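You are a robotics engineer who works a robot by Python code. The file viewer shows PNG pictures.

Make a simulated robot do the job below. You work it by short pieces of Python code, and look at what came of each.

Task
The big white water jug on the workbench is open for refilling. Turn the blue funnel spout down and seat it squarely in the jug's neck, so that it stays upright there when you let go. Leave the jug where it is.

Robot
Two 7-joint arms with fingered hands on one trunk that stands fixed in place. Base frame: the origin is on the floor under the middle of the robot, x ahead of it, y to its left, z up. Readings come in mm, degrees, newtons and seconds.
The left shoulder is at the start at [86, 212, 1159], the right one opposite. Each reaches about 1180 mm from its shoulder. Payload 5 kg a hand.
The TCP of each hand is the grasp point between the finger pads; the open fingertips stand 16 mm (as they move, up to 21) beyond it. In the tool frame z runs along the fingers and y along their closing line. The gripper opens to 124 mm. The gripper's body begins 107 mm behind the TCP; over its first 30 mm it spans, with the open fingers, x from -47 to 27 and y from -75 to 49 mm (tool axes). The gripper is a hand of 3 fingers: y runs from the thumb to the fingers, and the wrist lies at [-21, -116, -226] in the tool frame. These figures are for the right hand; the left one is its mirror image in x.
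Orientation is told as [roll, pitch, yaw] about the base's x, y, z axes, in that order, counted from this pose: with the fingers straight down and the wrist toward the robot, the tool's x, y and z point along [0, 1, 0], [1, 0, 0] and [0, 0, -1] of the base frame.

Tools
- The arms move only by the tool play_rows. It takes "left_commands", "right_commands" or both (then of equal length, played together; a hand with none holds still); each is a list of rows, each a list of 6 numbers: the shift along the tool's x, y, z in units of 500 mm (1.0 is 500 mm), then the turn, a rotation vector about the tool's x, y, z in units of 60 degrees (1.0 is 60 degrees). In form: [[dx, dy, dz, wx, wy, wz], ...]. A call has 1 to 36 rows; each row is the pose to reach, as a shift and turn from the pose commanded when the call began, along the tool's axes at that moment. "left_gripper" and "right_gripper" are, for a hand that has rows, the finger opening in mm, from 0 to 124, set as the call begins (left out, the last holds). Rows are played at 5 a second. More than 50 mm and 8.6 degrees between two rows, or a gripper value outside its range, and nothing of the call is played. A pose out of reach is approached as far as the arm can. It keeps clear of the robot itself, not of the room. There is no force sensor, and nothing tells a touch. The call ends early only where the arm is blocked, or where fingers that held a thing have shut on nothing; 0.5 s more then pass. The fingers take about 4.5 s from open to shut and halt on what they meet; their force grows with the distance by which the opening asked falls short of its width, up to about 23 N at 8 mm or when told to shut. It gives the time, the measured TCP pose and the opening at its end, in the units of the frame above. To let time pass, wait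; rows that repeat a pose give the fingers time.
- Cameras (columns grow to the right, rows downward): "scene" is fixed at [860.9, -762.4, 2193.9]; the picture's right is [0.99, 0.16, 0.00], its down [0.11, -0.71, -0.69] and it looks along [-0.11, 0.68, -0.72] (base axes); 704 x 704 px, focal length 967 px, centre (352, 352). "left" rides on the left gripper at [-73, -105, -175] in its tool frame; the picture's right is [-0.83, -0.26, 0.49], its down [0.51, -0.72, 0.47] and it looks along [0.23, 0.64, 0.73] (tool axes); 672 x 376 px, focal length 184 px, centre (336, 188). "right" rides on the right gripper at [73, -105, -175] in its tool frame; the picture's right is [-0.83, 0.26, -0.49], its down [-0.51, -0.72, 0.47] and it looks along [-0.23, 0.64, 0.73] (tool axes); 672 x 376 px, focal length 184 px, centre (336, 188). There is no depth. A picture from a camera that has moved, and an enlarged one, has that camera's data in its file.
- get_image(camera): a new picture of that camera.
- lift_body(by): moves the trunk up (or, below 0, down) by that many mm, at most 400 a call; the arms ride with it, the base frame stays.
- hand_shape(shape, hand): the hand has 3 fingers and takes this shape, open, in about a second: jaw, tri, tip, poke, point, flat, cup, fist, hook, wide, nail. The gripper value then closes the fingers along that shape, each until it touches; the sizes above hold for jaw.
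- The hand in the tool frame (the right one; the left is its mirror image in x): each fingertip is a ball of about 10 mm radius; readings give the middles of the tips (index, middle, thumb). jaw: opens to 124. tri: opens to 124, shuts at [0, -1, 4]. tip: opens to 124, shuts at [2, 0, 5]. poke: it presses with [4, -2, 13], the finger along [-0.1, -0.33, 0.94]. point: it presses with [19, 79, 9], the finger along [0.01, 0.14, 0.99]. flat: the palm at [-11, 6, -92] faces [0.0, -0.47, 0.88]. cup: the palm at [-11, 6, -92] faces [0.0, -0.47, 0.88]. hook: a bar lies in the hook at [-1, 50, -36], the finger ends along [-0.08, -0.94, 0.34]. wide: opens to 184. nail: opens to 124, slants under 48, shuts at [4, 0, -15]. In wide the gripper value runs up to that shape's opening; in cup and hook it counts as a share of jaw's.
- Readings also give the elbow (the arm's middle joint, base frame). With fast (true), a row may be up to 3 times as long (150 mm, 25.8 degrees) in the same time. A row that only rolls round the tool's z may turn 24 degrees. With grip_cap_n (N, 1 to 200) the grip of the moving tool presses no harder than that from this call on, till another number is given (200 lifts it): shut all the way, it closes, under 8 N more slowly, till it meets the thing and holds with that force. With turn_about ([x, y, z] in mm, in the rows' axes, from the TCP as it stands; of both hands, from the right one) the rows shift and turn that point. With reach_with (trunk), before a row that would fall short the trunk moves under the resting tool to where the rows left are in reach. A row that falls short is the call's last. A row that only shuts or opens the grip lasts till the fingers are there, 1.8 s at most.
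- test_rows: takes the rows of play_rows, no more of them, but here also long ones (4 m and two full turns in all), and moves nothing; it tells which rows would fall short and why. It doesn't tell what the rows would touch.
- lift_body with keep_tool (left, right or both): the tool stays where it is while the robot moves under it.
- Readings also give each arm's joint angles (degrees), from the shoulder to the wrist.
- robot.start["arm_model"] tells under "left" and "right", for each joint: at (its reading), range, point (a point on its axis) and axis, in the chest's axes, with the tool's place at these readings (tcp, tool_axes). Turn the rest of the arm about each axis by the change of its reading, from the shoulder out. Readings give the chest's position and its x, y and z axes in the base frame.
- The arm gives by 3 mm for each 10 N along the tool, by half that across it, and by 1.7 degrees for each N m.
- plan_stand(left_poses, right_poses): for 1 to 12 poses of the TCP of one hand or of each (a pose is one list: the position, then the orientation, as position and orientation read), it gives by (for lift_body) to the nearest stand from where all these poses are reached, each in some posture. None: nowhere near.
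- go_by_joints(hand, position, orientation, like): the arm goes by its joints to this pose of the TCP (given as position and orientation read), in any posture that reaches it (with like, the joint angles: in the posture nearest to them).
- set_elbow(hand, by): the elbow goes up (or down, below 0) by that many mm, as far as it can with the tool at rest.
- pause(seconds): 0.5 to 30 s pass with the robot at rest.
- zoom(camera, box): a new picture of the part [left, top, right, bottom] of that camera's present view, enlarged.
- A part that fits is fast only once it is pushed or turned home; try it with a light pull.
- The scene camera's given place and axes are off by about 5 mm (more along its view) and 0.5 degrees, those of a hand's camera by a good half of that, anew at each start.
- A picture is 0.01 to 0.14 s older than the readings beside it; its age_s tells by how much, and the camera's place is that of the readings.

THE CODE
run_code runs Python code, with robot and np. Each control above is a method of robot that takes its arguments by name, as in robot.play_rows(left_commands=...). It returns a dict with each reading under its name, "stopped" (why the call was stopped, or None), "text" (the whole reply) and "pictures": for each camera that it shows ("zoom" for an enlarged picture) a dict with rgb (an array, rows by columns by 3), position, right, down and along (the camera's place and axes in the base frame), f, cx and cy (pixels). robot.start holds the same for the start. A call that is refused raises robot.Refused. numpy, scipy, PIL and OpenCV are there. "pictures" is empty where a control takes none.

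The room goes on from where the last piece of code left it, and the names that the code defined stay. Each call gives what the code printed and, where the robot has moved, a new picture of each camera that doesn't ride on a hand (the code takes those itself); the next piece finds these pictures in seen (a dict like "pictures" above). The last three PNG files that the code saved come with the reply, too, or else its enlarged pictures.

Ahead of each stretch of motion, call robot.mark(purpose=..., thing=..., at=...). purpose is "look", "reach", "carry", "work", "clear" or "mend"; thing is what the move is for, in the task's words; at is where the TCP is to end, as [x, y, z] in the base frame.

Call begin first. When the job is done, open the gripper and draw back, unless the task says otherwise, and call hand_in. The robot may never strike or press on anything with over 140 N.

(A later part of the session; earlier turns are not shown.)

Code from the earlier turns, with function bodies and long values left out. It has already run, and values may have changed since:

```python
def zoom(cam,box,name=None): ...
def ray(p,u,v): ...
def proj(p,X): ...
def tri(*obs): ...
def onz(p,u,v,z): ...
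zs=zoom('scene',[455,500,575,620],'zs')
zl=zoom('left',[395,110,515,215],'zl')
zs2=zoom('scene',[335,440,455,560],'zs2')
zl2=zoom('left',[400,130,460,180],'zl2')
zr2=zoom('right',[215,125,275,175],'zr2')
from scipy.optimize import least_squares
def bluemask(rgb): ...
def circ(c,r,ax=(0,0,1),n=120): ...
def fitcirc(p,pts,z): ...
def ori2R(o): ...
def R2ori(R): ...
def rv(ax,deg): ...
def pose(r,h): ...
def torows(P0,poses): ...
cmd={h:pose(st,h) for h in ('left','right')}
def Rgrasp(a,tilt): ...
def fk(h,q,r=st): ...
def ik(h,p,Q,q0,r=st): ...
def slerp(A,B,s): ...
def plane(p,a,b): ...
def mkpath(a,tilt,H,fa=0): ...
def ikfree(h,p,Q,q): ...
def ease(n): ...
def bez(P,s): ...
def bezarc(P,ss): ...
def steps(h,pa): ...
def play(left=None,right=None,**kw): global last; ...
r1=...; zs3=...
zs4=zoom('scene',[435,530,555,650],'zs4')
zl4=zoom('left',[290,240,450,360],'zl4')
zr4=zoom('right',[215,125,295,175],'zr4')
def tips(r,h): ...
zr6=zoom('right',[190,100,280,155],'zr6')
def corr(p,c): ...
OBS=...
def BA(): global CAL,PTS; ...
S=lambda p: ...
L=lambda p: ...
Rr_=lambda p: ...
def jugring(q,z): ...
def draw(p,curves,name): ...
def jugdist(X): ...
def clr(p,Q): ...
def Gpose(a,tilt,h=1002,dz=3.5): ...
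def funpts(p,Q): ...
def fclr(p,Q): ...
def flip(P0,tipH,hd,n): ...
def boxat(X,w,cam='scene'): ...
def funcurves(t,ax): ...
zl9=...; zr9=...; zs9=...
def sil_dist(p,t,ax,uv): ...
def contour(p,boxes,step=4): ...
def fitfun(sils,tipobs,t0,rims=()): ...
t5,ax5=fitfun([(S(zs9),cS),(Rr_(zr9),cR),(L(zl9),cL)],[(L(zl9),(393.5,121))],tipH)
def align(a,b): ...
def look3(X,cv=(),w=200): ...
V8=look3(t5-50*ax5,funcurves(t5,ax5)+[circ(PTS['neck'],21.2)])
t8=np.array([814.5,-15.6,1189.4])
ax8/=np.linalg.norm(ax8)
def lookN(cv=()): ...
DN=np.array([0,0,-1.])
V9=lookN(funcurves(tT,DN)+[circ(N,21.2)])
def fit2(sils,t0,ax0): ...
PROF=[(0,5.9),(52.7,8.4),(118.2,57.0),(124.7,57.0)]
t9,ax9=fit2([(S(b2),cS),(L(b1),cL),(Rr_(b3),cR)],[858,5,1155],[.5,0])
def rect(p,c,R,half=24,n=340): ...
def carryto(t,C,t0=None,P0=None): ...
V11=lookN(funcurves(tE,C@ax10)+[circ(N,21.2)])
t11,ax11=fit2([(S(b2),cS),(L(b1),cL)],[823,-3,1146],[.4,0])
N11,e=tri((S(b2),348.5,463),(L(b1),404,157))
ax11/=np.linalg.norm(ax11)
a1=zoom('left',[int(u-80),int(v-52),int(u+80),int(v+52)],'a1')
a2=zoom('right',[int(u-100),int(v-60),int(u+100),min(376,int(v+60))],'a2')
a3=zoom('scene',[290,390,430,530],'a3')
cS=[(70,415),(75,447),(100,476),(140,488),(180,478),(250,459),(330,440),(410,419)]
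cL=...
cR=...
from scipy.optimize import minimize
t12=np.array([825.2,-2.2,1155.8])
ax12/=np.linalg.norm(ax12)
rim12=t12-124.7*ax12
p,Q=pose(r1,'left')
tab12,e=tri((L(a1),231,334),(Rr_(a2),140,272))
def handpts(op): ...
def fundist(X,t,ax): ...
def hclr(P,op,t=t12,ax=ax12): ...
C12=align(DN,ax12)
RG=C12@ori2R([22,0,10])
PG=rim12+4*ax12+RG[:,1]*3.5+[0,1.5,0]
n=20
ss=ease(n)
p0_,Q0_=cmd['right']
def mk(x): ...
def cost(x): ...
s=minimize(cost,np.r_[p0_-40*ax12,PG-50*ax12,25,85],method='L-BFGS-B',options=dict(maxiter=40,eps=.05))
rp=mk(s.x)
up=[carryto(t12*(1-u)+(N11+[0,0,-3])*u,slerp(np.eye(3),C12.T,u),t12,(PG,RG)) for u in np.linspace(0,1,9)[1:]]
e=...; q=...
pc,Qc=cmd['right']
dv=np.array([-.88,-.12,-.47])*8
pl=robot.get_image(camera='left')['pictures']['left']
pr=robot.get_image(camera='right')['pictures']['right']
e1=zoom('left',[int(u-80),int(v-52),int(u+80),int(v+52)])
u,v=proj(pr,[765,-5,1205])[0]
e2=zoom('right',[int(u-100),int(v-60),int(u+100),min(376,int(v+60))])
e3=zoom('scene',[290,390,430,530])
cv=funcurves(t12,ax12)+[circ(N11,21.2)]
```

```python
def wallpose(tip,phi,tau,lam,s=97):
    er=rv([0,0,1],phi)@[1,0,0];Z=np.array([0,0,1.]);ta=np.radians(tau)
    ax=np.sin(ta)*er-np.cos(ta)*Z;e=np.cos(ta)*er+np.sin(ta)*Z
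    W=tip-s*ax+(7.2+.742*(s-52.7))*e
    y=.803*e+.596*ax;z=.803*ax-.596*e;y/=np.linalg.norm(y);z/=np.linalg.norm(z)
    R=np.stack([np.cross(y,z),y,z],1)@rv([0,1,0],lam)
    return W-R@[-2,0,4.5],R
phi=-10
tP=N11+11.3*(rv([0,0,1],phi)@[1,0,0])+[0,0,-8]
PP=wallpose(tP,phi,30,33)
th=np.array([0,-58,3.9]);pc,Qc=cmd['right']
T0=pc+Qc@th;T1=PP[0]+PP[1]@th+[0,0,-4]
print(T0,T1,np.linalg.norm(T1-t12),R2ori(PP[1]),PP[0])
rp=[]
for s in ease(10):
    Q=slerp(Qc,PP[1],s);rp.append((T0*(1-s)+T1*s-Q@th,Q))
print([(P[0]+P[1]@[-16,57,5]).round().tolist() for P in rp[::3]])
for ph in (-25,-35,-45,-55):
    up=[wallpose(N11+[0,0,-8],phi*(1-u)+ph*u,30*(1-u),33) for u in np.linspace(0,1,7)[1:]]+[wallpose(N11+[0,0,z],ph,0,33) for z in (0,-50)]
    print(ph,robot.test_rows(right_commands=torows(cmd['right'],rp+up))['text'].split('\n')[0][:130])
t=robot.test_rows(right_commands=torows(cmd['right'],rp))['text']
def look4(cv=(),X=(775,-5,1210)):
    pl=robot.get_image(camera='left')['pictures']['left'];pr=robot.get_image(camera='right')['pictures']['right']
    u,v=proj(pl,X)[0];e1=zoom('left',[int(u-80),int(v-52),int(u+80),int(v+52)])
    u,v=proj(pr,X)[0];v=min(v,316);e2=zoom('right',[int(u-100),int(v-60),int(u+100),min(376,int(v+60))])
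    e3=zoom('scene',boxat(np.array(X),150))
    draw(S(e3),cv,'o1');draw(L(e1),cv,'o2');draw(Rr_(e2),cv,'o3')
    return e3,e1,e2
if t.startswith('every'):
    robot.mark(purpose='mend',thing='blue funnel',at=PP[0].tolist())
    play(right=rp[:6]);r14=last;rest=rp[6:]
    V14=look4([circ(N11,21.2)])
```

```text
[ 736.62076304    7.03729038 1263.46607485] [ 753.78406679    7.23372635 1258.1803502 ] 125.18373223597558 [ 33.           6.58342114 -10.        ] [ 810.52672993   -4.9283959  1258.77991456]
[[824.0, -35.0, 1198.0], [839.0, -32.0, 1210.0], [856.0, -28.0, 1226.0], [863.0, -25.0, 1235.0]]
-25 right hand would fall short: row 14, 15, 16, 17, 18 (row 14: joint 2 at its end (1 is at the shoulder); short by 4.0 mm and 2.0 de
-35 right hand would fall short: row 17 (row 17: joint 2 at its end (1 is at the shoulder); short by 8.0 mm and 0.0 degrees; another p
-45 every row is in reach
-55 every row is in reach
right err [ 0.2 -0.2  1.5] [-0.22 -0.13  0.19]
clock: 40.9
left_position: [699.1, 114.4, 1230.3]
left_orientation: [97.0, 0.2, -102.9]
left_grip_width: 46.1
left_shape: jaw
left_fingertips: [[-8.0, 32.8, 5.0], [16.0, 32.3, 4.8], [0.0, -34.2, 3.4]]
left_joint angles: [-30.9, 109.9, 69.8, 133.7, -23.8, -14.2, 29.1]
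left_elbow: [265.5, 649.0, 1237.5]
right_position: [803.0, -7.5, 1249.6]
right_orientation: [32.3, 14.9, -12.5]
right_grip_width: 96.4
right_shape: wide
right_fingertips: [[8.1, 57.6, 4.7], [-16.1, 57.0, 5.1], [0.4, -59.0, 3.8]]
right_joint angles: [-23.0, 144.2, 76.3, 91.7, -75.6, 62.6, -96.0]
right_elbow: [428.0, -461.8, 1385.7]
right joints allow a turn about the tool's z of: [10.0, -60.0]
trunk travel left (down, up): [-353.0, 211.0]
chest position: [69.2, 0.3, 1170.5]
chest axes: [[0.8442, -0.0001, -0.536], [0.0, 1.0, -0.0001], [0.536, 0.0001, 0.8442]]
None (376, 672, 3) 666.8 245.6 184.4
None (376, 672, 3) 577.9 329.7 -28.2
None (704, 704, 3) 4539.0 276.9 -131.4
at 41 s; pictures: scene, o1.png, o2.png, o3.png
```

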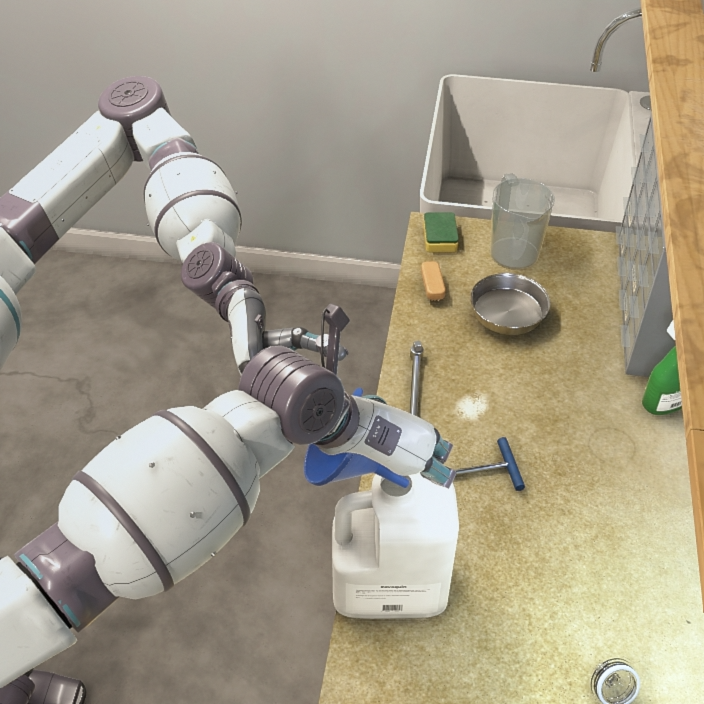

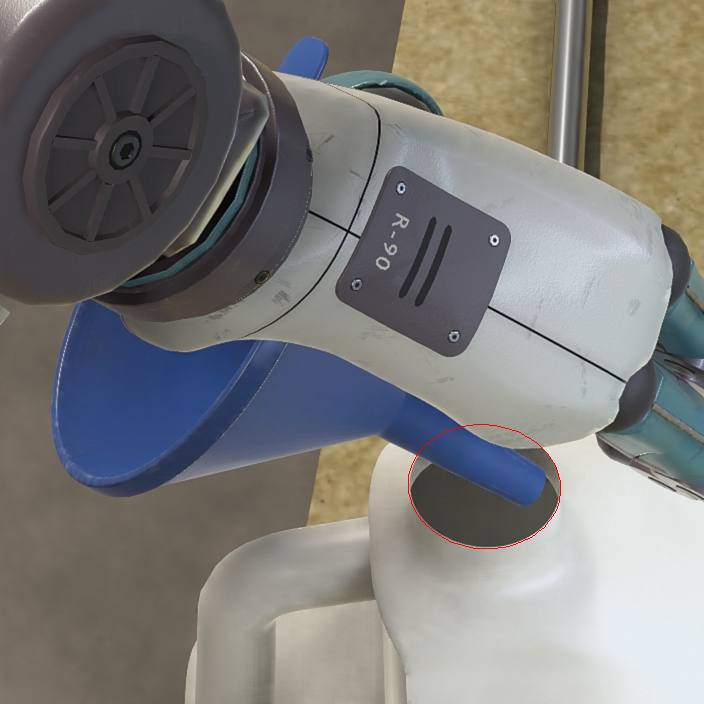

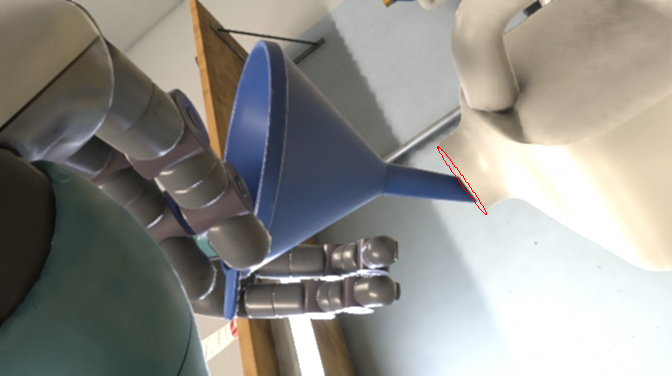

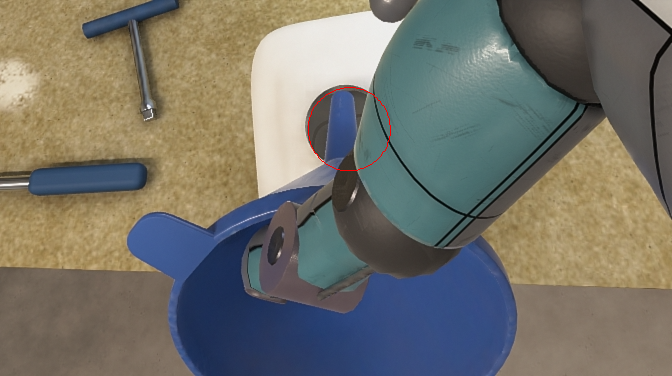

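```python
e3,e1,e2=V14
cS=[(76,305),(58,360),(51,420),(62,465),(95,492),(130,496),(200,479),(290,457),(370,437),(400,447),(470,479),(520,503),(545,473),(490,443),(430,408)]
cL=[(263,41),(243,70),(229,125),(295,63),(335,111),(375,157),(395,165),(450,175),(465,201),(400,196),(365,206),(320,232),(275,257)]
cR=[(230,211),(270,193),(172,290),(170,330),(186,368),(490,245),(512,285),(517,325),(505,365),(331,100),(328,150),(354,100),(342,91)]
t14,ax14=fit2([(S(e3),cS),(L(e1),cL),(Rr_(e2),cR)],[826,-4,1155],[1.2,0])
fit2([(S(e3),cS),(L(e1),cL)],[826,-4,1155],[1.2,0])
print(t14-N11)
for T in tips(last,'right'):
    d=T-t14;print(T.round(1),'s',round(-d@ax14,1),'radial',round(np.linalg.norm(d-(d@ax14)*ax14),1))
```

```text
tip [ 825.1   -1.8 1155.5] axis [ 0.781  0.06  -0.622] tilt 51.5 rim [ 727.8   -9.3 1233. ]
[-0.5 -0.4 -0.3 -0.2  0.4  0.1  0.1  0.1  0.  -0.5 -1.1 -1.3  0.6 -1.
 -1.8  1.8  1.1  1.4  1.2 -0.4 -1.3  0.9  1.  -1.7 -1.8 -1.2 -2.2 -3.6
  2.3  1.4  1.8  1.1  0.9  0.8  0.8 -0.4 -0.6  1.4  0.2 -0.   1.9]
tip [ 825.6   -3.7 1157.5] axis [ 0.796  0.05  -0.603] tilt 52.9 rim [ 726.3   -9.9 1232.6]
[-0.4 -0.5 -0.9 -1.4 -0.8 -0.1 -0.1 -0.1 -0.3 -1.1 -1.4 -1.4  0.5 -0.8
 -1.4  0.3  0.1 -0.3  0.2 -0.7 -0.9  0.8  1.4 -2.  -1.6  0.  -0.7 -1.8]
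[12.56214232  2.66665283 -2.45748765]
[ 859.5  -10.4 1235.1] s 23.3 radial 84.0
[ 851.2  -29.3 1222.5] s 23.0 radial 73.5
[ 747.1    7.3 1261.9] s 126.6 radial 38.4
at 41 s; pictures: none, as the robot has not moved
```

```python
play(right=rest);r15=last
V15=look4([circ(N11,21.2)])
from scipy.ndimage import map_coordinates,gaussian_filter
from scipy.spatial import ConvexHull
def autoedges(p,t,ax,rng):
    C=[proj(p,circ(t-s*ax,r,ax,180)) for s,r in PROF];out=[]
    a=p['rgb'].astype(float);B=gaussian_filter((a[...,2]-.5*a[...,0]-.5*a[...,1])/(a.sum(2)/3+25),.8)
    k=p['f']/((t-70*ax-p['position'])@p['along'])
    for g in (np.vstack(C[:2]),np.vstack(C[1:])):
        V=g[ConvexHull(g).vertices];V=np.vstack([V,V[:1]]);Ls=np.r_[0,np.cumsum(np.linalg.norm(np.diff(V,axis=0),axis=1))]
        at=lambda l:np.array([np.interp(l%Ls[-1],Ls,V[:,i]) for i in (0,1)])
        P=np.array([at(l) for l in np.arange(0,Ls[-1],3*k)]);T=np.array([at(l+1)-at(l-1) for l in np.arange(0,Ls[-1],3*k)])
        ok=sil_dist(p,t,ax,P)>-.1
        for q,tg in zip(P[ok],T[ok]):
            nn=np.array([tg[1],-tg[0]]);nn/=np.linalg.norm(nn)
            u=np.arange(-(rng+1.5)*k,(rng+1.5)*k,.5);X=q+np.outer(u,nn)-.5
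            if X.min()<1 or X[:,0].max()>B.shape[1]-2 or X[:,1].max()>B.shape[0]-2: continue
            b=map_coordinates(B,[X[:,1],X[:,0]],order=1)
            if b[:3].min()<.22 or b[-3:].max()>.17: continue
            i=np.where(b>.22)[0][-1];lo=b[min(i+6,len(b)-1)];hi=b[max(i-6,0)];m=(lo+hi)/2
            j=[x for x in range(max(i-6,0),min(i+6,len(b)-1)) if b[x]>=m>b[x+1]]
            if j: out.append(q+nn*(u[j[-1]]+.25))
    return np.array(out)
def autofit(V,t,ax,use='slr',rngs=(10,4,2),show=True):
    cams={'s':S(V[0]),'l':L(V[1]),'r':Rr_(V[2])};t=np.array(t,float);ax=np.array(ax,float)
    for rng in rngs:
        sils=[(cams[c],autoedges(cams[c],t,ax,rng)) for c in use];sils=[x for x in sils if len(x[1])>3]
        un=lambda x:(x[:3],np.array([x[3],x[4],-1.])/np.linalg.norm([x[3],x[4],1]))
        s=least_squares(lambda x:np.concatenate([sil_dist(p,*un(x),uv) for p,uv in sils]),[*t,*(-ax[:2]/ax[2])],loss='cauchy',f_scale=.8,x_scale=[1,1,1,.01,.01])
        t,ax=un(s.x)
    print(use,'tip-neck',(t-N11).round(1),'axis',ax.round(3),'tilt',np.degrees(np.arccos(-ax[2])).round(1),'n',[len(x[1]) for x in sils],'med',np.median(np.abs(s.fun)).round(2))
    if show:
        cv=funcurves(t,ax)+[circ(N11,21.2)]
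        for c,n in zip('slr',('o1','o2','o3')): draw(cams[c],cv,n)
    return t,ax
def fingers(t,ax):
    for T in tips(last,'right'):
        d=T-t;print(T.round(1),'s',round(-d@ax,1),'radial',round(np.linalg.norm(d-(d@ax)*ax),1))
t15,ax15=autofit(V15,t14,ax14);autofit(V15,t15,ax15,'sl',(2,2),False);fingers(t15,ax15)
```

```text
right err [ 0.2 -0.5  0.6] [ 0.1  -0.   -0.11]
clock: 42.1
left_position: [699.9, 115.4, 1229.1]
left_orientation: [97.0, 0.2, -102.9]
left_grip_width: 46.1
left_shape: jaw
left_fingertips: [[-8.0, 32.8, 5.0], [16.0, 32.3, 4.8], [0.0, -34.2, 3.4]]
left_joint angles: [-30.9, 109.9, 69.8, 133.7, -23.8, -14.2, 29.1]
left_elbow: [265.5, 649.0, 1237.5]
right_position: [810.7, -5.4, 1255.4]
right_orientation: [33.1, 6.6, -10.1]
right_grip_width: 96.4
right_shape: wide
right_fingertips: [[8.1, 57.6, 4.7], [-15.8, 57.5, 5.3], [0.4, -59.0, 3.8]]
right_joint angles: [-22.0, 143.1, 75.3, 94.9, -82.0, 57.1, -96.0]
right_elbow: [416.0, -469.8, 1386.9]
right joints allow a turn about the tool's z of: [20.0, -60.0]
trunk travel left (down, up): [-353.0, 211.0]
chest position: [69.5, 0.2, 1170.5]
chest axes: [[0.8441, 0.0, -0.5362], [0.0, 1.0, -0.0001], [0.5362, 0.0001, 0.8441]]
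None (376, 672, 3) 666.8 249.2 184.4
None (376, 672, 3) 577.9 332.9 -59.5
None (704, 704, 3) 4539.0 276.9 -131.4
slr tip-neck [12.3  3.  -3.3] axis [ 0.76   0.05  -0.648] tilt 49.6 n [77, 54, 63] med 0.32
sl tip-neck [12.6  3.  -3.8] axis [ 0.771  0.032 -0.636] tilt 50.5 n [79, 52] med 0.38
[ 868.7   -6.2 1249.3] s 28.2 radial 100.6
[ 863.6  -25.3 1235.8] s 24.3 radial 89.9
[ 753.1    7.3 1259.2] s 121.9 radial 36.3
at 42 s; pictures: scene, o1.png, o2.png, o3.png
```

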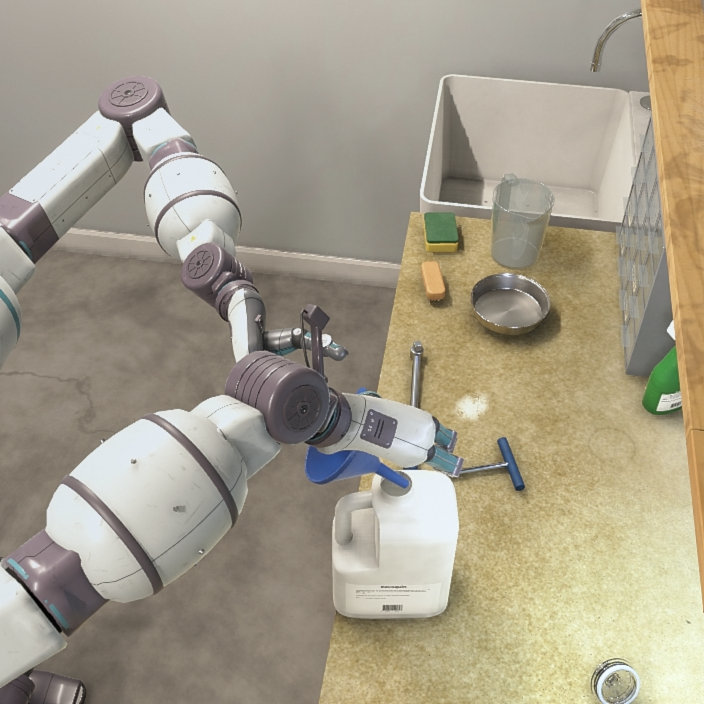

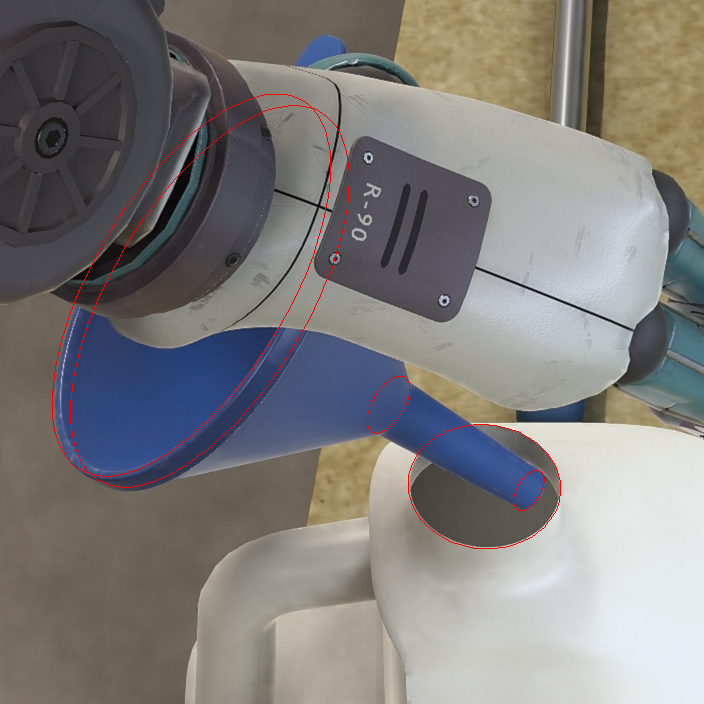

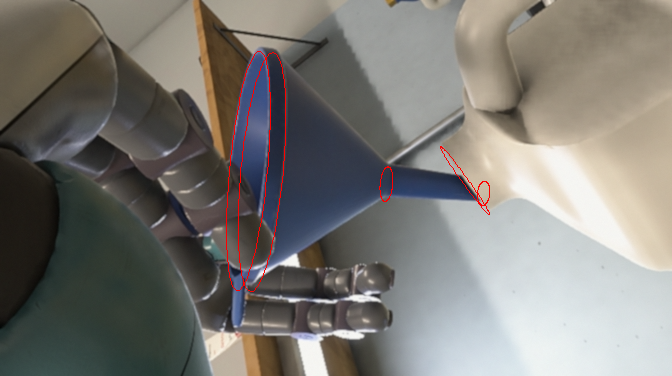

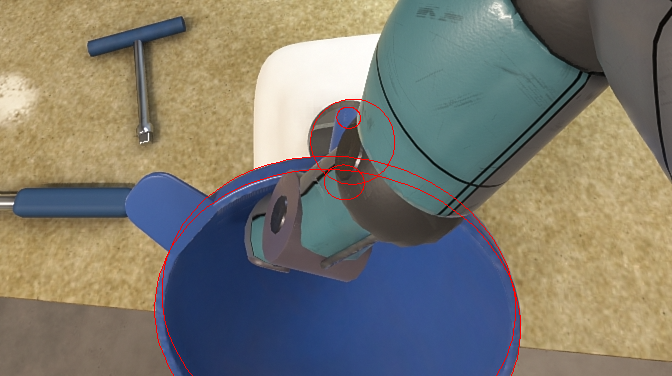

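```python
pc,Qc=cmd['right']
play(right=[(pc+np.array([0,0,2.])*s,Qc) for s in ease(7)],right_gripper=52);r16=last
V16=look4([circ(N11,21.2)],(785,-5,1215))
t16,ax16=autofit(V16,t15-[0,0,3],rv([0,1,0],9)@ax15);autofit(V16,t16,ax16,'sl',(2,2),False);fingers(t16,ax16)
```

```text
right err [0.3 1.  0.6] [ 0.1  -0.   -0.11]
clock: 44.6
left_position: [699.8, 115.3, 1229.2]
left_orientation: [97.0, 0.2, -102.9]
left_grip_width: 46.1
left_shape: jaw
left_fingertips: [[-8.0, 32.8, 5.0], [16.0, 32.3, 4.8], [0.0, -34.2, 3.4]]
left_joint angles: [-30.9, 109.9, 69.8, 133.7, -23.8, -14.2, 29.1]
left_elbow: [265.5, 649.0, 1237.5]
right_position: [810.8, -3.9, 1257.4]
right_orientation: [33.1, 6.6, -10.1]
right_grip_width: 52.7
right_shape: wide
right_fingertips: [[7.7, 36.0, 5.1], [-15.6, 35.2, 4.2], [-0.6, -37.2, 4.5]]
right_joint angles: [-21.9, 143.1, 75.3, 94.8, -81.9, 57.1, -96.1]
right_elbow: [418.1, -467.5, 1389.3]
right joints allow a turn about the tool's z of: [20.0, -60.0]
trunk travel left (down, up): [-353.0, 211.0]
chest position: [69.5, 0.1, 1170.5]
chest axes: [[0.8441, 0.0, -0.5362], [0.0, 1.0, 0.0], [0.5362, 0.0, 0.8441]]
None (376, 672, 3) 666.8 245.6 169.9
None (376, 672, 3) 577.9 329.7 -31.3
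None (704, 704, 3) 4539.0 239.4 -126.7
slr tip-neck [11.7  2.7 -7.9] axis [ 0.674  0.016 -0.738] tilt 42.4 n [66, 53, 62] med 0.26
sl tip-neck [11.8  2.6 -7.8] axis [ 0.675  0.019 -0.737] tilt 42.5 n [66, 54] med 0.44
[ 8.4760e+02 -1.1000e+00  1.2532e+03] s 60.5 radial 86.8
[ 842.   -20.4 1241.4] s 55.9 radial 76.7
[ 774.3    4.6 1257.6] s 113.1 radial 36.5
at 45 s; pictures: scene, o1.png, o2.png, o3.png
```

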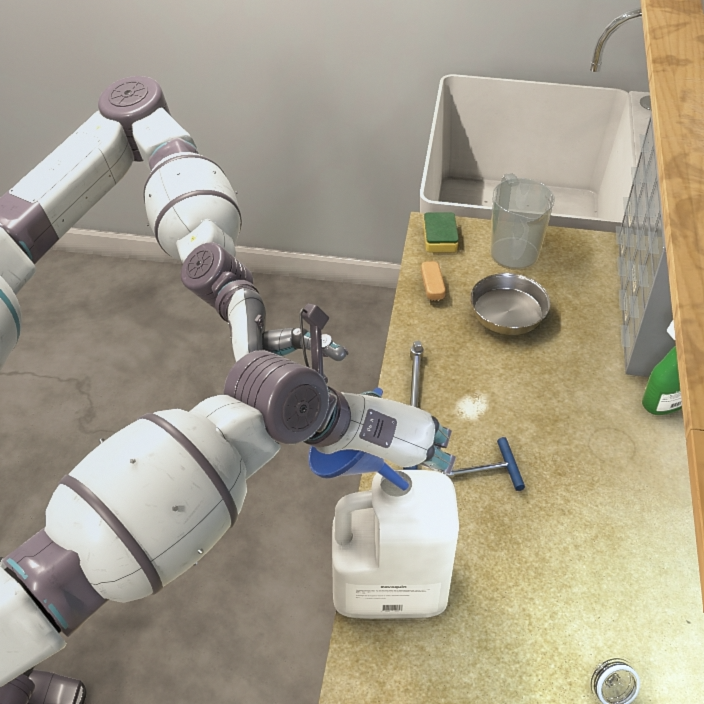

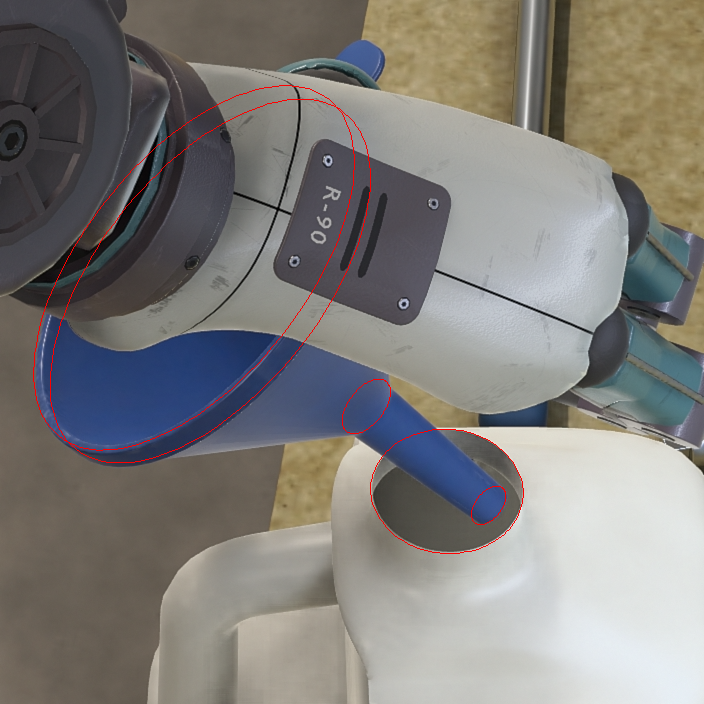

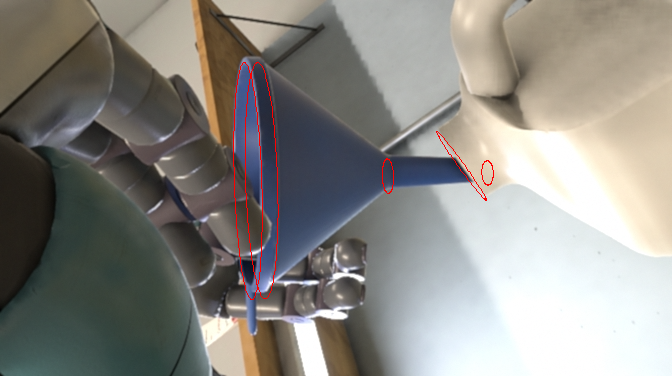

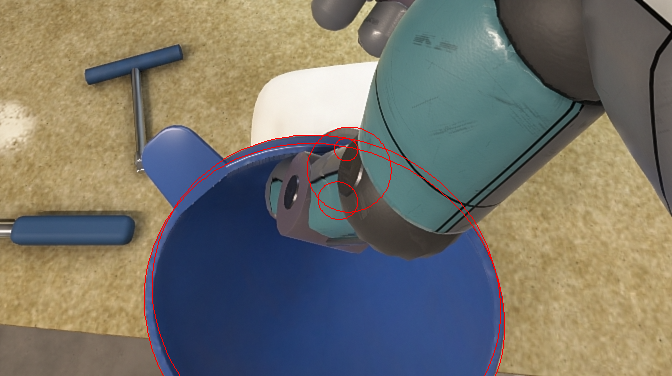

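```python
play(right=[cmd['right']]*2,right_gripper=0,grip_cap_n=12);r17=last
V17=look4([circ(N11,21.2)],(790,-5,1215))
t17,ax17=autofit(V17,t16-[0,0,3],rv([0,1,0],12)@ax16);autofit(V17,t17,ax17,'sl',(2,2),False);fingers(t17,ax17)
```

```text
right err [0.2 0.3 0.8] [ 0.1  -0.   -0.11]
clock: 47.7
left_position: [699.8, 115.4, 1229.2]
left_orientation: [97.0, 0.2, -102.9]
left_grip_width: 46.1
left_shape: jaw
left_fingertips: [[-8.0, 32.8, 5.0], [16.0, 32.3, 4.8], [0.0, -34.2, 3.4]]
left_joint angles: [-30.9, 109.9, 69.8, 133.7, -23.8, -14.2, 29.1]
left_elbow: [265.5, 649.0, 1237.5]
right_position: [810.7, -4.6, 1257.6]
right_orientation: [33.1, 6.6, -10.1]
right_grip_width: 0.1
right_shape: wide
right_fingertips: [[8.7, 8.7, 4.9], [-16.2, 10.8, 3.6], [-0.8, -8.1, 3.1]]
right_joint angles: [-21.8, 143.1, 75.3, 94.7, -81.8, 57.2, -96.1]
right_elbow: [418.1, -467.5, 1389.3]
right joints allow a turn about the tool's z of: [20.0, -60.0]
trunk travel left (down, up): [-353.0, 211.0]
chest position: [69.5, 0.1, 1170.5]
chest axes: [[0.8441, 0.0, -0.5362], [0.0, 1.0, 0.0], [0.5362, 0.0, 0.8441]]
None (376, 672, 3) 666.8 238.4 162.7
None (376, 672, 3) 577.9 329.7 -18.8
None (704, 704, 3) 4539.0 220.6 -126.7
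slr tip-neck [10.7  2.5 -8.5] axis [ 0.469 -0.029 -0.883] tilt 28.0 n [54, 48, 84] med 0.4
sl tip-neck [11.7 -1.3 -5.7] axis [ 0.486 -0.048 -0.873] tilt 29.2 n [57, 54] med 0.85
[ 821.     3.7 1257.2] s 96.4 radial 48.6
[ 817.9  -17.7 1244.6] s 86.1 radial 43.8
[ 802.6   -2.1 1255.5] s 103.3 radial 31.6
at 48 s; pictures: scene, o1.png, o2.png, o3.png
```

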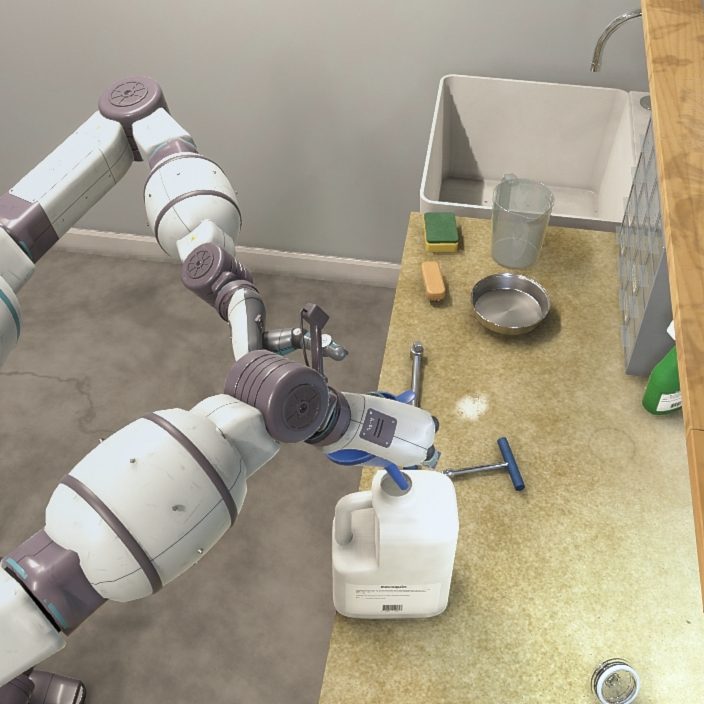

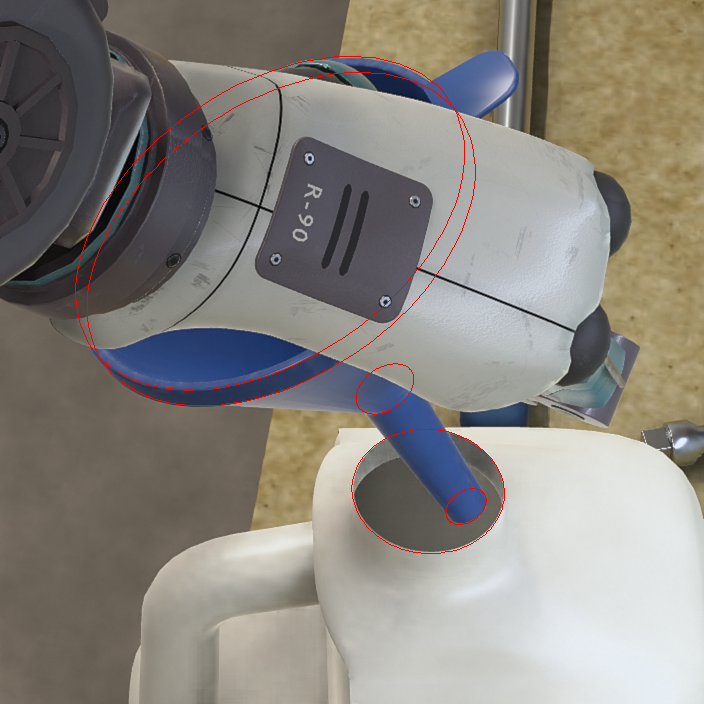

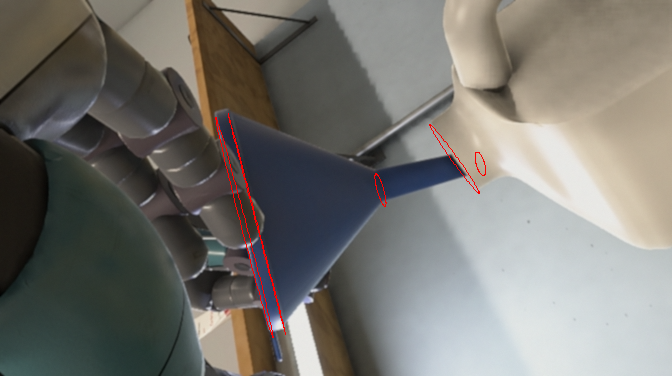

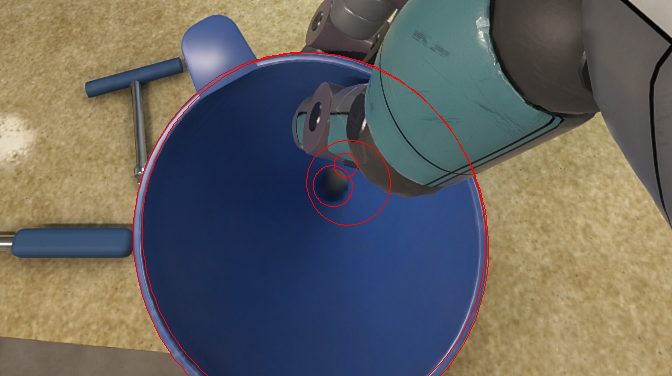

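```python
tT=N11+[0,0,-5]
for yaw in (-35,-40,-45):
    C=rv([0,0,1],yaw)@align(ax17,DN)
    ss=ease(16)
    rp=[carryto(t,slerp(np.eye(3),C,s),t17) for t,s in zip(bezarc([t17,t17+[-4,-1,3],tT],1-(1-ss)**2),ss)]
    t=robot.test_rows(right_commands=torows(cmd['right'],rp+[carryto(tT+[5,5,0],C,t17)]))['text'];print(yaw,t)
    if t.startswith('every'): break
if t.startswith('every'):
    robot.mark(purpose='mend',thing='blue funnel',at=rp[-1][0].tolist())
    play(right=rp);r18=last
    V18=look4([circ(N11,21.2)],(812,-5,1215))
    t18,ax18=autofit(V18,tT,DN);autofit(V18,t18,ax18,'sl',(2,2),False);autofit(V18,t18,ax18,'lr',(2,2),False);fingers(t18,ax18)
```

```text
-35 right hand would fall short: row 14, 15, 16, 17 (row 14: joint 2 at its end (1 is at the shoulder); short by 2.0 mm and 3.0 degrees; another posture of the arm reaches the last pose; with reach_with the robot looks for a place from which the rows are in reach)
right fingertips at the last pose, as now bent (base frame): [[859.0, -25.0, 1249.0], [839.0, -37.0, 1239.0], [842.0, -20.0, 1256.0]]
-40 right hand would fall short: row 17 (row 17: joint 2 at its end (1 is at the shoulder); short by 8.0 mm and 2.0 degrees; another posture of the arm reaches the last pose; with reach_with the robot looks for a place from which the rows are in reach)
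right fingertips at the last pose, as now bent (base frame): [[857.0, -29.0, 1249.0], [836.0, -38.0, 1239.0], [840.0, -22.0, 1256.0]]
-45 right hand would fall short: row 17 (row 17: joint 2 at its end (1 is at the shoulder); short by 8.0 mm and 0.0 degrees; another posture of the arm reaches the last pose; with reach_with the robot looks for a place from which the rows are in reach)
right fingertips at the last pose, as now bent (base frame): [[854.0, -32.0, 1249.0], [832.0, -40.0, 1239.0], [838.0, -24.0, 1256.0]]
at 48 s; pictures: scene
```

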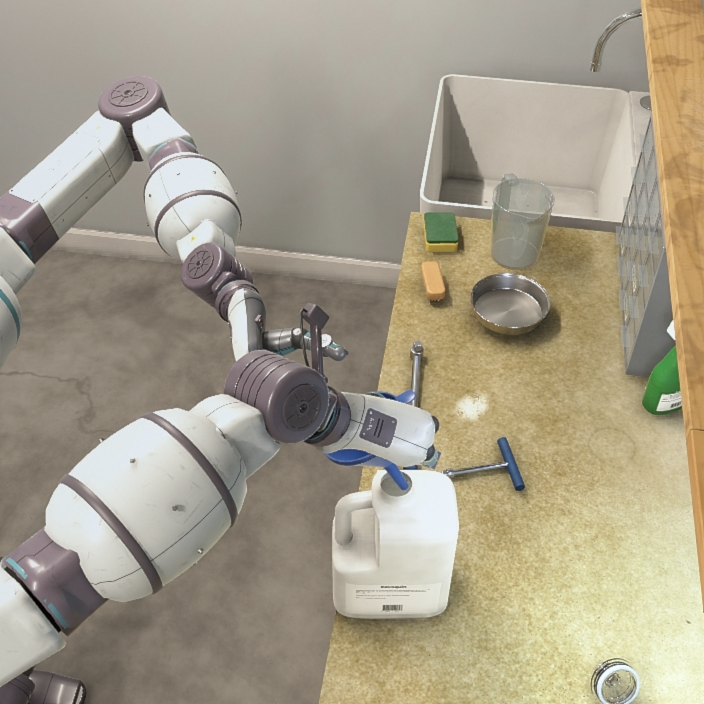

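```python
best=None
for yaw in (-45,-50,-55,-60,-65):
    C=rv([0,0,1],yaw)@align(ax17,DN);ss=ease(18)
    rp=[carryto(t,slerp(np.eye(3),C,s),t17) for t,s in zip(bezarc([t17,t17+[-4,-1,3],tT],1-(1-ss)**2),ss)]
    ok=[m for m in (0,2,4,6,8,10) if robot.test_rows(right_commands=torows(cmd['right'],rp+[carryto(tT+[m,m,0],C,t17)]))['text'].startswith('every')]
    print(yaw,ok)
    if ok and (best is None or len(ok)>best[0]): best=(len(ok),rp,yaw)
if best:
    rp=best[1]
    robot.mark(purpose='mend',thing='blue funnel',at=rp[-1][0].tolist())
    play(right=rp);r18=last
    V18=look4([circ(N11,21.2)],(812,-5,1215))
    t18,ax18=autofit(V18,tT,DN);autofit(V18,t18,ax18,'sl',(2,2),False);autofit(V18,t18,ax18,'lr',(2,2),False);fingers(t18,ax18)
```

```text
-45 [0]
-50 [0]
-55 [0]
-60 [0]
-65 []
right err [ 1.3 -2.9  0.2] [-0.19 -0.4   0.37]
clock: 51.8
left_position: [700.1, 115.3, 1229.0]
left_orientation: [97.0, 0.2, -102.9]
left_grip_width: 46.1
left_shape: jaw
left_fingertips: [[-8.0, 32.8, 5.0], [16.0, 32.3, 4.8], [0.0, -34.2, 3.4]]
left_joint angles: [-30.9, 109.9, 69.8, 133.7, -23.7, -14.2, 29.1]
left_elbow: [265.5, 649.0, 1237.5]
right_position: [837.1, -39.3, 1253.8]
right_orientation: [29.6, 34.0, -55.8]
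right_grip_width: 0.1
right_shape: wide
right_fingertips: [[8.2, 9.8, 5.3], [-16.2, 10.8, 3.6], [-0.8, -8.1, 3.1]]
right_joint angles: [-32.2, 146.7, 90.7, 85.4, -83.6, 86.1, -53.0]
right_elbow: [464.5, -446.3, 1336.3]
right joints allow a turn about the tool's z of: [0.0, -110.0]
trunk travel left (down, up): [-353.0, 211.0]
chest position: [69.8, -0.0, 1170.3]
chest axes: [[0.8438, 0.0001, -0.5366], [0.0, 1.0, 0.0001], [0.5366, -0.0001, 0.8438]]
None (376, 672, 3) 666.8 216.7 144.6
None (376, 672, 3) 577.9 342.3 -21.9
None (704, 704, 3) 4539.0 140.8 -136.1
slr tip-neck [ 4.1 -5.8 -3.2] axis [ 0.03  -0.036 -0.999] tilt 2.7 n [51, 93, 76] med 0.36
sl tip-neck [ 6.9 -7.8 -1.5] axis [ 0.057 -0.039 -0.998] tilt 4.0 n [51, 101] med 0.43
lr tip-neck [ 4.8 -6.6 -3. ] axis [ 0.035 -0.043 -0.998] tilt 3.2 n [94, 79] med 0.35
[ 849.6  -40.3 1247.9] s 91.0 radial 48.9
[ 828.5  -48.5 1238.5] s 82.0 radial 43.6
[ 833.   -31.8 1255.8] s 99.7 radial 31.9
at 52 s; pictures: scene, o1.png, o2.png, o3.png
```

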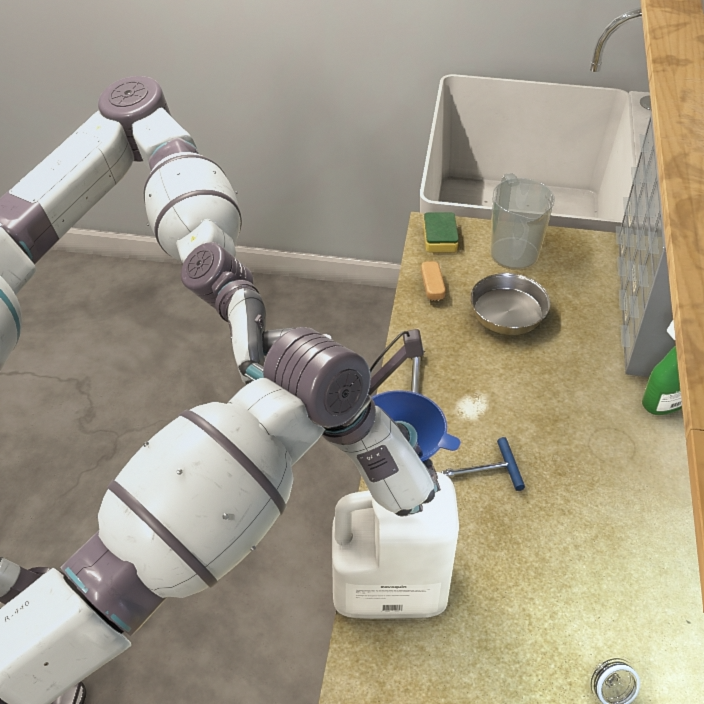

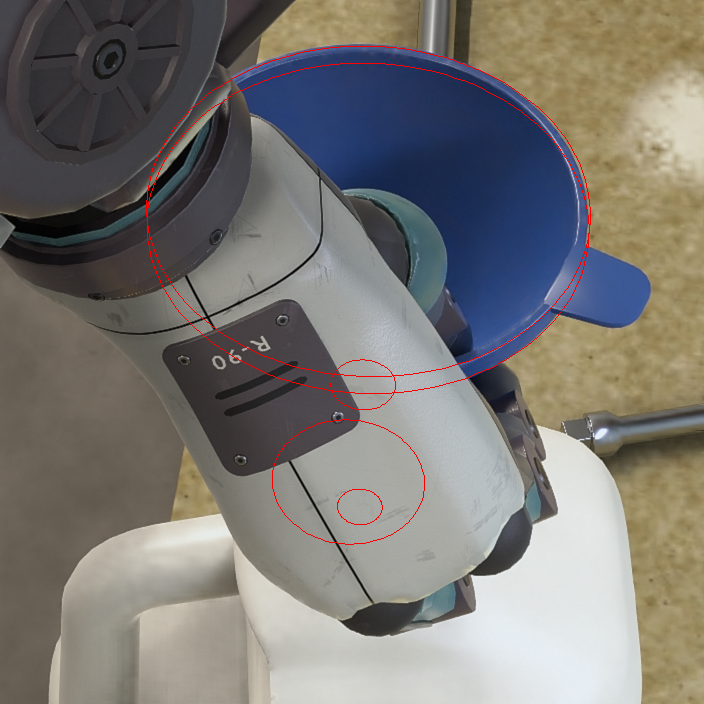

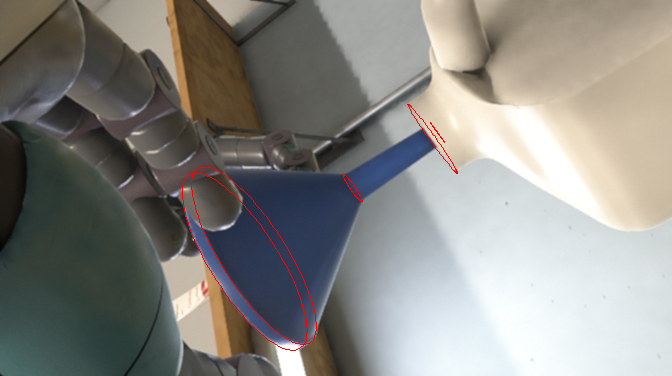

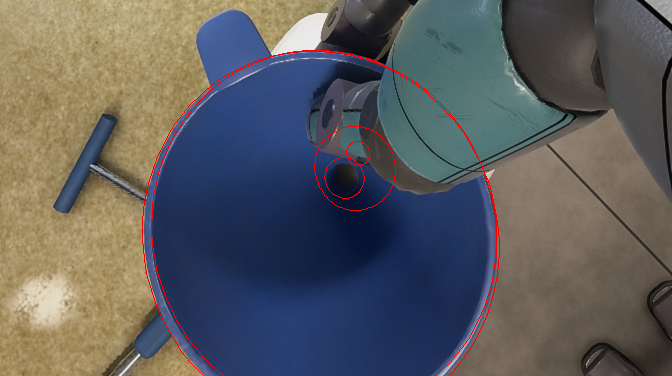

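```python
import time
from scipy.sparse import lil_matrix
T_=time.time()
sets=[((zs,zl2,zr2),PTS['tip0'],np.array([0,0,1.])),((zs4,zl4,zr4),PTS['tip1'],np.array([0,0,1.])),((zs9,zl9,zr9),t5,ax5),(V8,t8,ax8),(V9,t9,ax9),(V11,t11,ax11),((a3,a1,a2),t12,ax12),(V14,t14,ax14),(V15,t15,ax15),(V16,t16,ax16),(V17,t17,ax17),(V18,t18,ax18)]
views=[]
for i,(V,t,ax) in enumerate(sets):
    for c,p in zip('slr',V):
        uv=autoedges(corr(p,CAL[c]),t,ax,3)
        if len(uv)>5: views.append((i,c,p,uv))
tt_=np.linspace(0,2*np.pi,120,endpoint=False)
def sil2(p,t,ax,uv,prof):
    e1=np.cross(ax,[0,1,.01]);e1/=np.linalg.norm(e1);e2=np.cross(ax,e1);U=np.outer(np.cos(tt_),e1)+np.outer(np.sin(tt_),e2)
    C=[proj(p,t-s*ax+r*U) for s,r in prof];D=[]
    for g in (np.vstack(C[:2]),np.vstack(C[1:])):
        E=ConvexHull(g).equations;D.append((uv@E[:,:2].T+E[:,2]).max(1))
    return np.minimum(*D)*((t-90*ax-p['position'])@p['along'])/p['f']
fo=[o for o in OBS if not isinstance(o[2],str)]
ns,nv=len(sets),len(views);o_p=18;o_s=24;o_v=o_s+5*ns
sig=np.r_[4,4,8,.4,.4,.4,[2.5]*3,[.25]*3,[2.5]*3,[.25]*3]
def unp(x,i):
    y=x[o_s+5*i:o_s+5*i+5];ax=np.array([y[3],y[4],np.sign(sets[i][2][2])]);return y[:3],ax/np.linalg.norm(ax)
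def F(x):
    C={'s':x[:6],'l':x[6:12],'r':x[12:18]};q=x[18:24];prof=[(0,q[0]),(q[1],q[2]),(q[3],q[4]),(q[5],q[4])];out=[]
    for k,(i,c,p,uv) in enumerate(views):
        nz=x[o_v+6*k:o_v+6*k+6]
        r=sil2(corr(p,C[c]+(0 if c=='s' else nz*[.5,.5,.5,.1,.1,.1])),*unp(x,i),uv,prof)/.4
        out.append(np.sign(r)*np.sqrt(np.log1p(r*r))*.7);out.append(nz)
    o=[]
    for k,p,X,u,v in fo:
        g=corr(p,C[k]);o+=list((proj(g,X)[0]-[u,v])*((X-g['position'])@g['along'])/g['f'])
    return np.concatenate(out+[o,x[:18]/sig,x[[o_s+3,o_s+4,o_s+8,o_s+9]]*1000,[(x[o_s+2]-x[o_s+7])*10]])
x0=np.r_[CAL['s'],CAL['l'],CAL['r'],5.9,52.7,8.4,118.2,57,124.7,np.concatenate([[*t,*(ax[:2]/abs(ax[2]))] for _,t,ax in sets]),np.zeros(6*nv)]
m=len(F(x0));Sp=lil_matrix((m,len(x0)));r=0
for k,(i,c,p,uv) in enumerate(views):
    n=len(uv)+6;j='slr'.index(c)*6
    for a_,b_ in ((j,j+6),(18,24),(o_s+5*i,o_s+5*i+5),(o_v+6*k,o_v+6*k+6)): Sp[r:r+n,a_:b_]=1
    r+=n
Sp[r:,:o_s+10]=1
from scipy.optimize._numdiff import approx_derivative
sol=least_squares(F,x0,jac=lambda x:approx_derivative(F,x,method='2-point',abs_step=1e-4,sparsity=Sp).toarray(),x_scale='jac',max_nfev=25)
x=sol.x;cov=np.linalg.inv(sol.jac.T@sol.jac);sd=np.sqrt(np.diag(cov))
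print(time.time()-T_,np.sum(F(x0)**2),np.sum(sol.fun**2));print(x[:18].reshape(3,6).round(2),x[18:24].round(1))
for i in range(ns): print(i,*[a.round(3) for a in unp(x,i)],sd[o_s+5*i:o_s+5*i+5].round(3))
CAL0=CAL;CAL={'s':x[:6].copy(),'l':x[6:12].copy(),'r':x[12:18].copy()};q=x[18:24];PROF=[(0,q[0]),(q[1],q[2]),(q[3],q[4]),(q[5],q[4])]
def cam(i,c):
    k=[k for k,v in enumerate(views) if v[0]==i and v[1]==c][0]
    return corr(views[k][2],CAL[c]+(0 if c=='s' else x[o_v+6*k:o_v+6*k+6]*[.5,.5,.5,.1,.1,.1]))
print('neck after',tri((cam(5,'s'),348.5,463),(cam(5,'l'),404,157),(cam(6,'r'),340.5,85)))
print('neck before',tri((S(zs2),354,255),(L(zl),378,97),(cam(0,'r'),324.5,182.5),(cam(1,'r'),248.5,181),(cam(2,'l'),458,107)))
```

```text
29.949905395507812 1941.1459873111824 890.8578245995707
[[ 3.450e+00  3.340e+00  1.053e+01  3.000e-02  4.100e-01 -2.000e-01]
 [-1.100e-01 -1.970e+00 -8.800e-01  1.500e-01  2.000e-02  1.000e-02]
 [ 3.900e-01 -2.000e-02  5.100e-01  1.200e-01 -1.600e-01  2.000e-02]] [  5.5  54.2   7.9 118.4  57.2 124.1]
0 [1005.239   52.616 1026.116] [-0. -0.  1.] [0.404 0.514 0.607 0.001 0.001]
1 [ 980.654   -9.913 1026.112] [-0.  0.  1.] [0.4   0.49  0.603 0.001 0.001]
2 [ 811.813  -13.39  1188.561] [-0.065  0.065 -0.996] [0.657 0.669 0.599 0.005 0.004]
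3 [ 813.892  -12.672 1186.321] [-0.03   0.042 -0.999] [0.374 0.632 0.711 0.002 0.003]
4 [ 860.284    4.901 1152.151] [ 0.471  0.101 -0.876] [0.396 0.675 0.793 0.005 0.003]
5 [ 823.197   -1.959 1147.847] [ 0.412  0.035 -0.911] [0.378 0.615 0.694 0.006 0.004]
6 [ 825.083   -2.471 1157.129] [ 0.795  0.064 -0.604] [0.451 0.593 0.726 0.012 0.005]
7 [ 824.766   -2.667 1156.522] [ 0.78   0.057 -0.623] [0.362 0.537 0.697 0.009 0.004]
8 [ 824.694   -2.271 1155.002] [ 0.761  0.052 -0.647] [0.357 0.558 0.688 0.008 0.004]
9 [ 824.182   -2.432 1150.25 ] [ 0.677  0.018 -0.735] [0.383 0.599 0.705 0.008 0.005]
10 [ 823.235   -2.721 1149.982] [ 0.473 -0.029 -0.881] [0.377 0.637 0.728 0.006 0.004]
11 [ 815.195   -7.29  1153.737] [ 0.028 -0.013 -1.   ] [0.524 0.646 0.62  0.004 0.004]
neck after (array([ 812.51177314,   -3.67429119, 1156.64822143]), [0.5, 1.1, 0.7])
neck before (array([ 810.3568637 ,   -3.26390167, 1156.10555446]), [0.4, 2.0, 0.2, 0.5, 1.9])
at 52 s; pictures: none, as the robot has not moved
```

```python
N11=np.array([812.3,-3.5,1156.5]);t18,ax18=unp(x,11);t18=t18.copy()
def unit(v): v=np.array(v,float);return v/np.linalg.norm(v)
def inhand(t,ax):
    p,Q=pose(last,'right');print('in hand tip',(Q.T@(t-p)).round(1),'rim',(Q.T@(t-124.1*ax-p)).round(1))
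inhand(*autofit(V18,t18,ax18,show=False))
ref18=zoom('right',[235,135,435,275])
axT=unit([.008,.02,-1]);C=align(ax18,axT);tT=N11+[0,0,-14.5]
ss=ease(9)
rp=[carryto(t,slerp(np.eye(3),C,min(1,2*s)),t18) for t,s in zip(bezarc([t18,N11+[0,0,-3],N11+[0,0,-4],tT],ss),ss)]
t=robot.test_rows(right_commands=torows(cmd['right'],rp))['text'];print(t)
if t.startswith('every'):
    robot.mark(purpose='mend',thing='blue funnel',at=rp[-1][0].tolist())
    play(right=rp);r19=last
    V19=look4([circ(N11,21.2)],(812,-5,1205))
    t19,ax19=autofit(V19,tT,axT);autofit(V19,t19,ax19,'sl',(2,2),False);inhand(t19,ax19)
    ref19=zoom('right',[235,135,435,275])
```

```text
slr tip-neck [ 3.8 -3.5 -2.8] axis [ 0.035 -0.008 -0.999] tilt 2.1 n [52, 106, 80] med 0.21
in hand tip [-50.9  24.   91.3] rim [ -3.7 -48.1   2. ]
None (376, 672, 3) 495.3 338.7 142.3
every row is in reach
right fingertips at the last pose, as now bent (base frame): [[848.0, -39.0, 1235.0], [826.0, -45.0, 1226.0], [832.0, -30.0, 1244.0]]
right err [ 0.6 -2.1  0.8] [-0.01 -0.36  0.31]
clock: 53.7
left_position: [699.7, 115.3, 1229.2]
left_orientation: [97.0, 0.2, -102.9]
left_grip_width: 46.1
left_shape: jaw
left_fingertips: [[-8.0, 32.8, 5.0], [16.0, 32.3, 4.8], [0.0, -34.2, 3.4]]
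left_joint angles: [-30.9, 109.9, 69.8, 133.7, -23.7, -14.2, 29.1]
left_elbow: [265.5, 649.0, 1237.5]
right_position: [835.5, -38.0, 1241.2]
right_orientation: [29.8, 36.4, -55.7]
right_grip_width: 0.1
right_shape: wide
right_fingertips: [[8.2, 9.8, 5.3], [-14.9, 8.0, 4.4], [-0.8, -8.1, 3.1]]
right_joint angles: [-33.2, 145.9, 90.6, 86.0, -82.3, 84.6, -52.5]
right_elbow: [463.7, -452.2, 1330.0]
right joints allow a turn about the tool's z of: [0.0, -110.0]
trunk travel left (down, up): [-353.0, 211.0]
chest position: [69.4, 0.1, 1170.3]
chest axes: [[0.844, 0.0, -0.5363], [0.0, 1.0, 0.0], [0.5363, 0.0, 0.844]]
None (376, 672, 3) 666.8 202.2 155.5
None (376, 672, 3) 577.9 342.3 -15.7
None (704, 704, 3) 4539.0 140.8 -159.6
slr tip-neck [ -3.2   6.9 -10.4] axis [-0.031  0.089 -0.996] tilt 5.4 n [50, 93, 83] med 0.39
sl tip-neck [ -2.7   6.5 -10.1] axis [-0.024  0.085 -0.996] tilt 5.1 n [51, 90] med 0.22
in hand tip [-51.2  17.   92.5] rim [ -1.2 -47.3  -1.2]
None (376, 672, 3) 495.3 338.7 142.3
at 54 s; pictures: scene, o1.png, o2.png, o3.png
```

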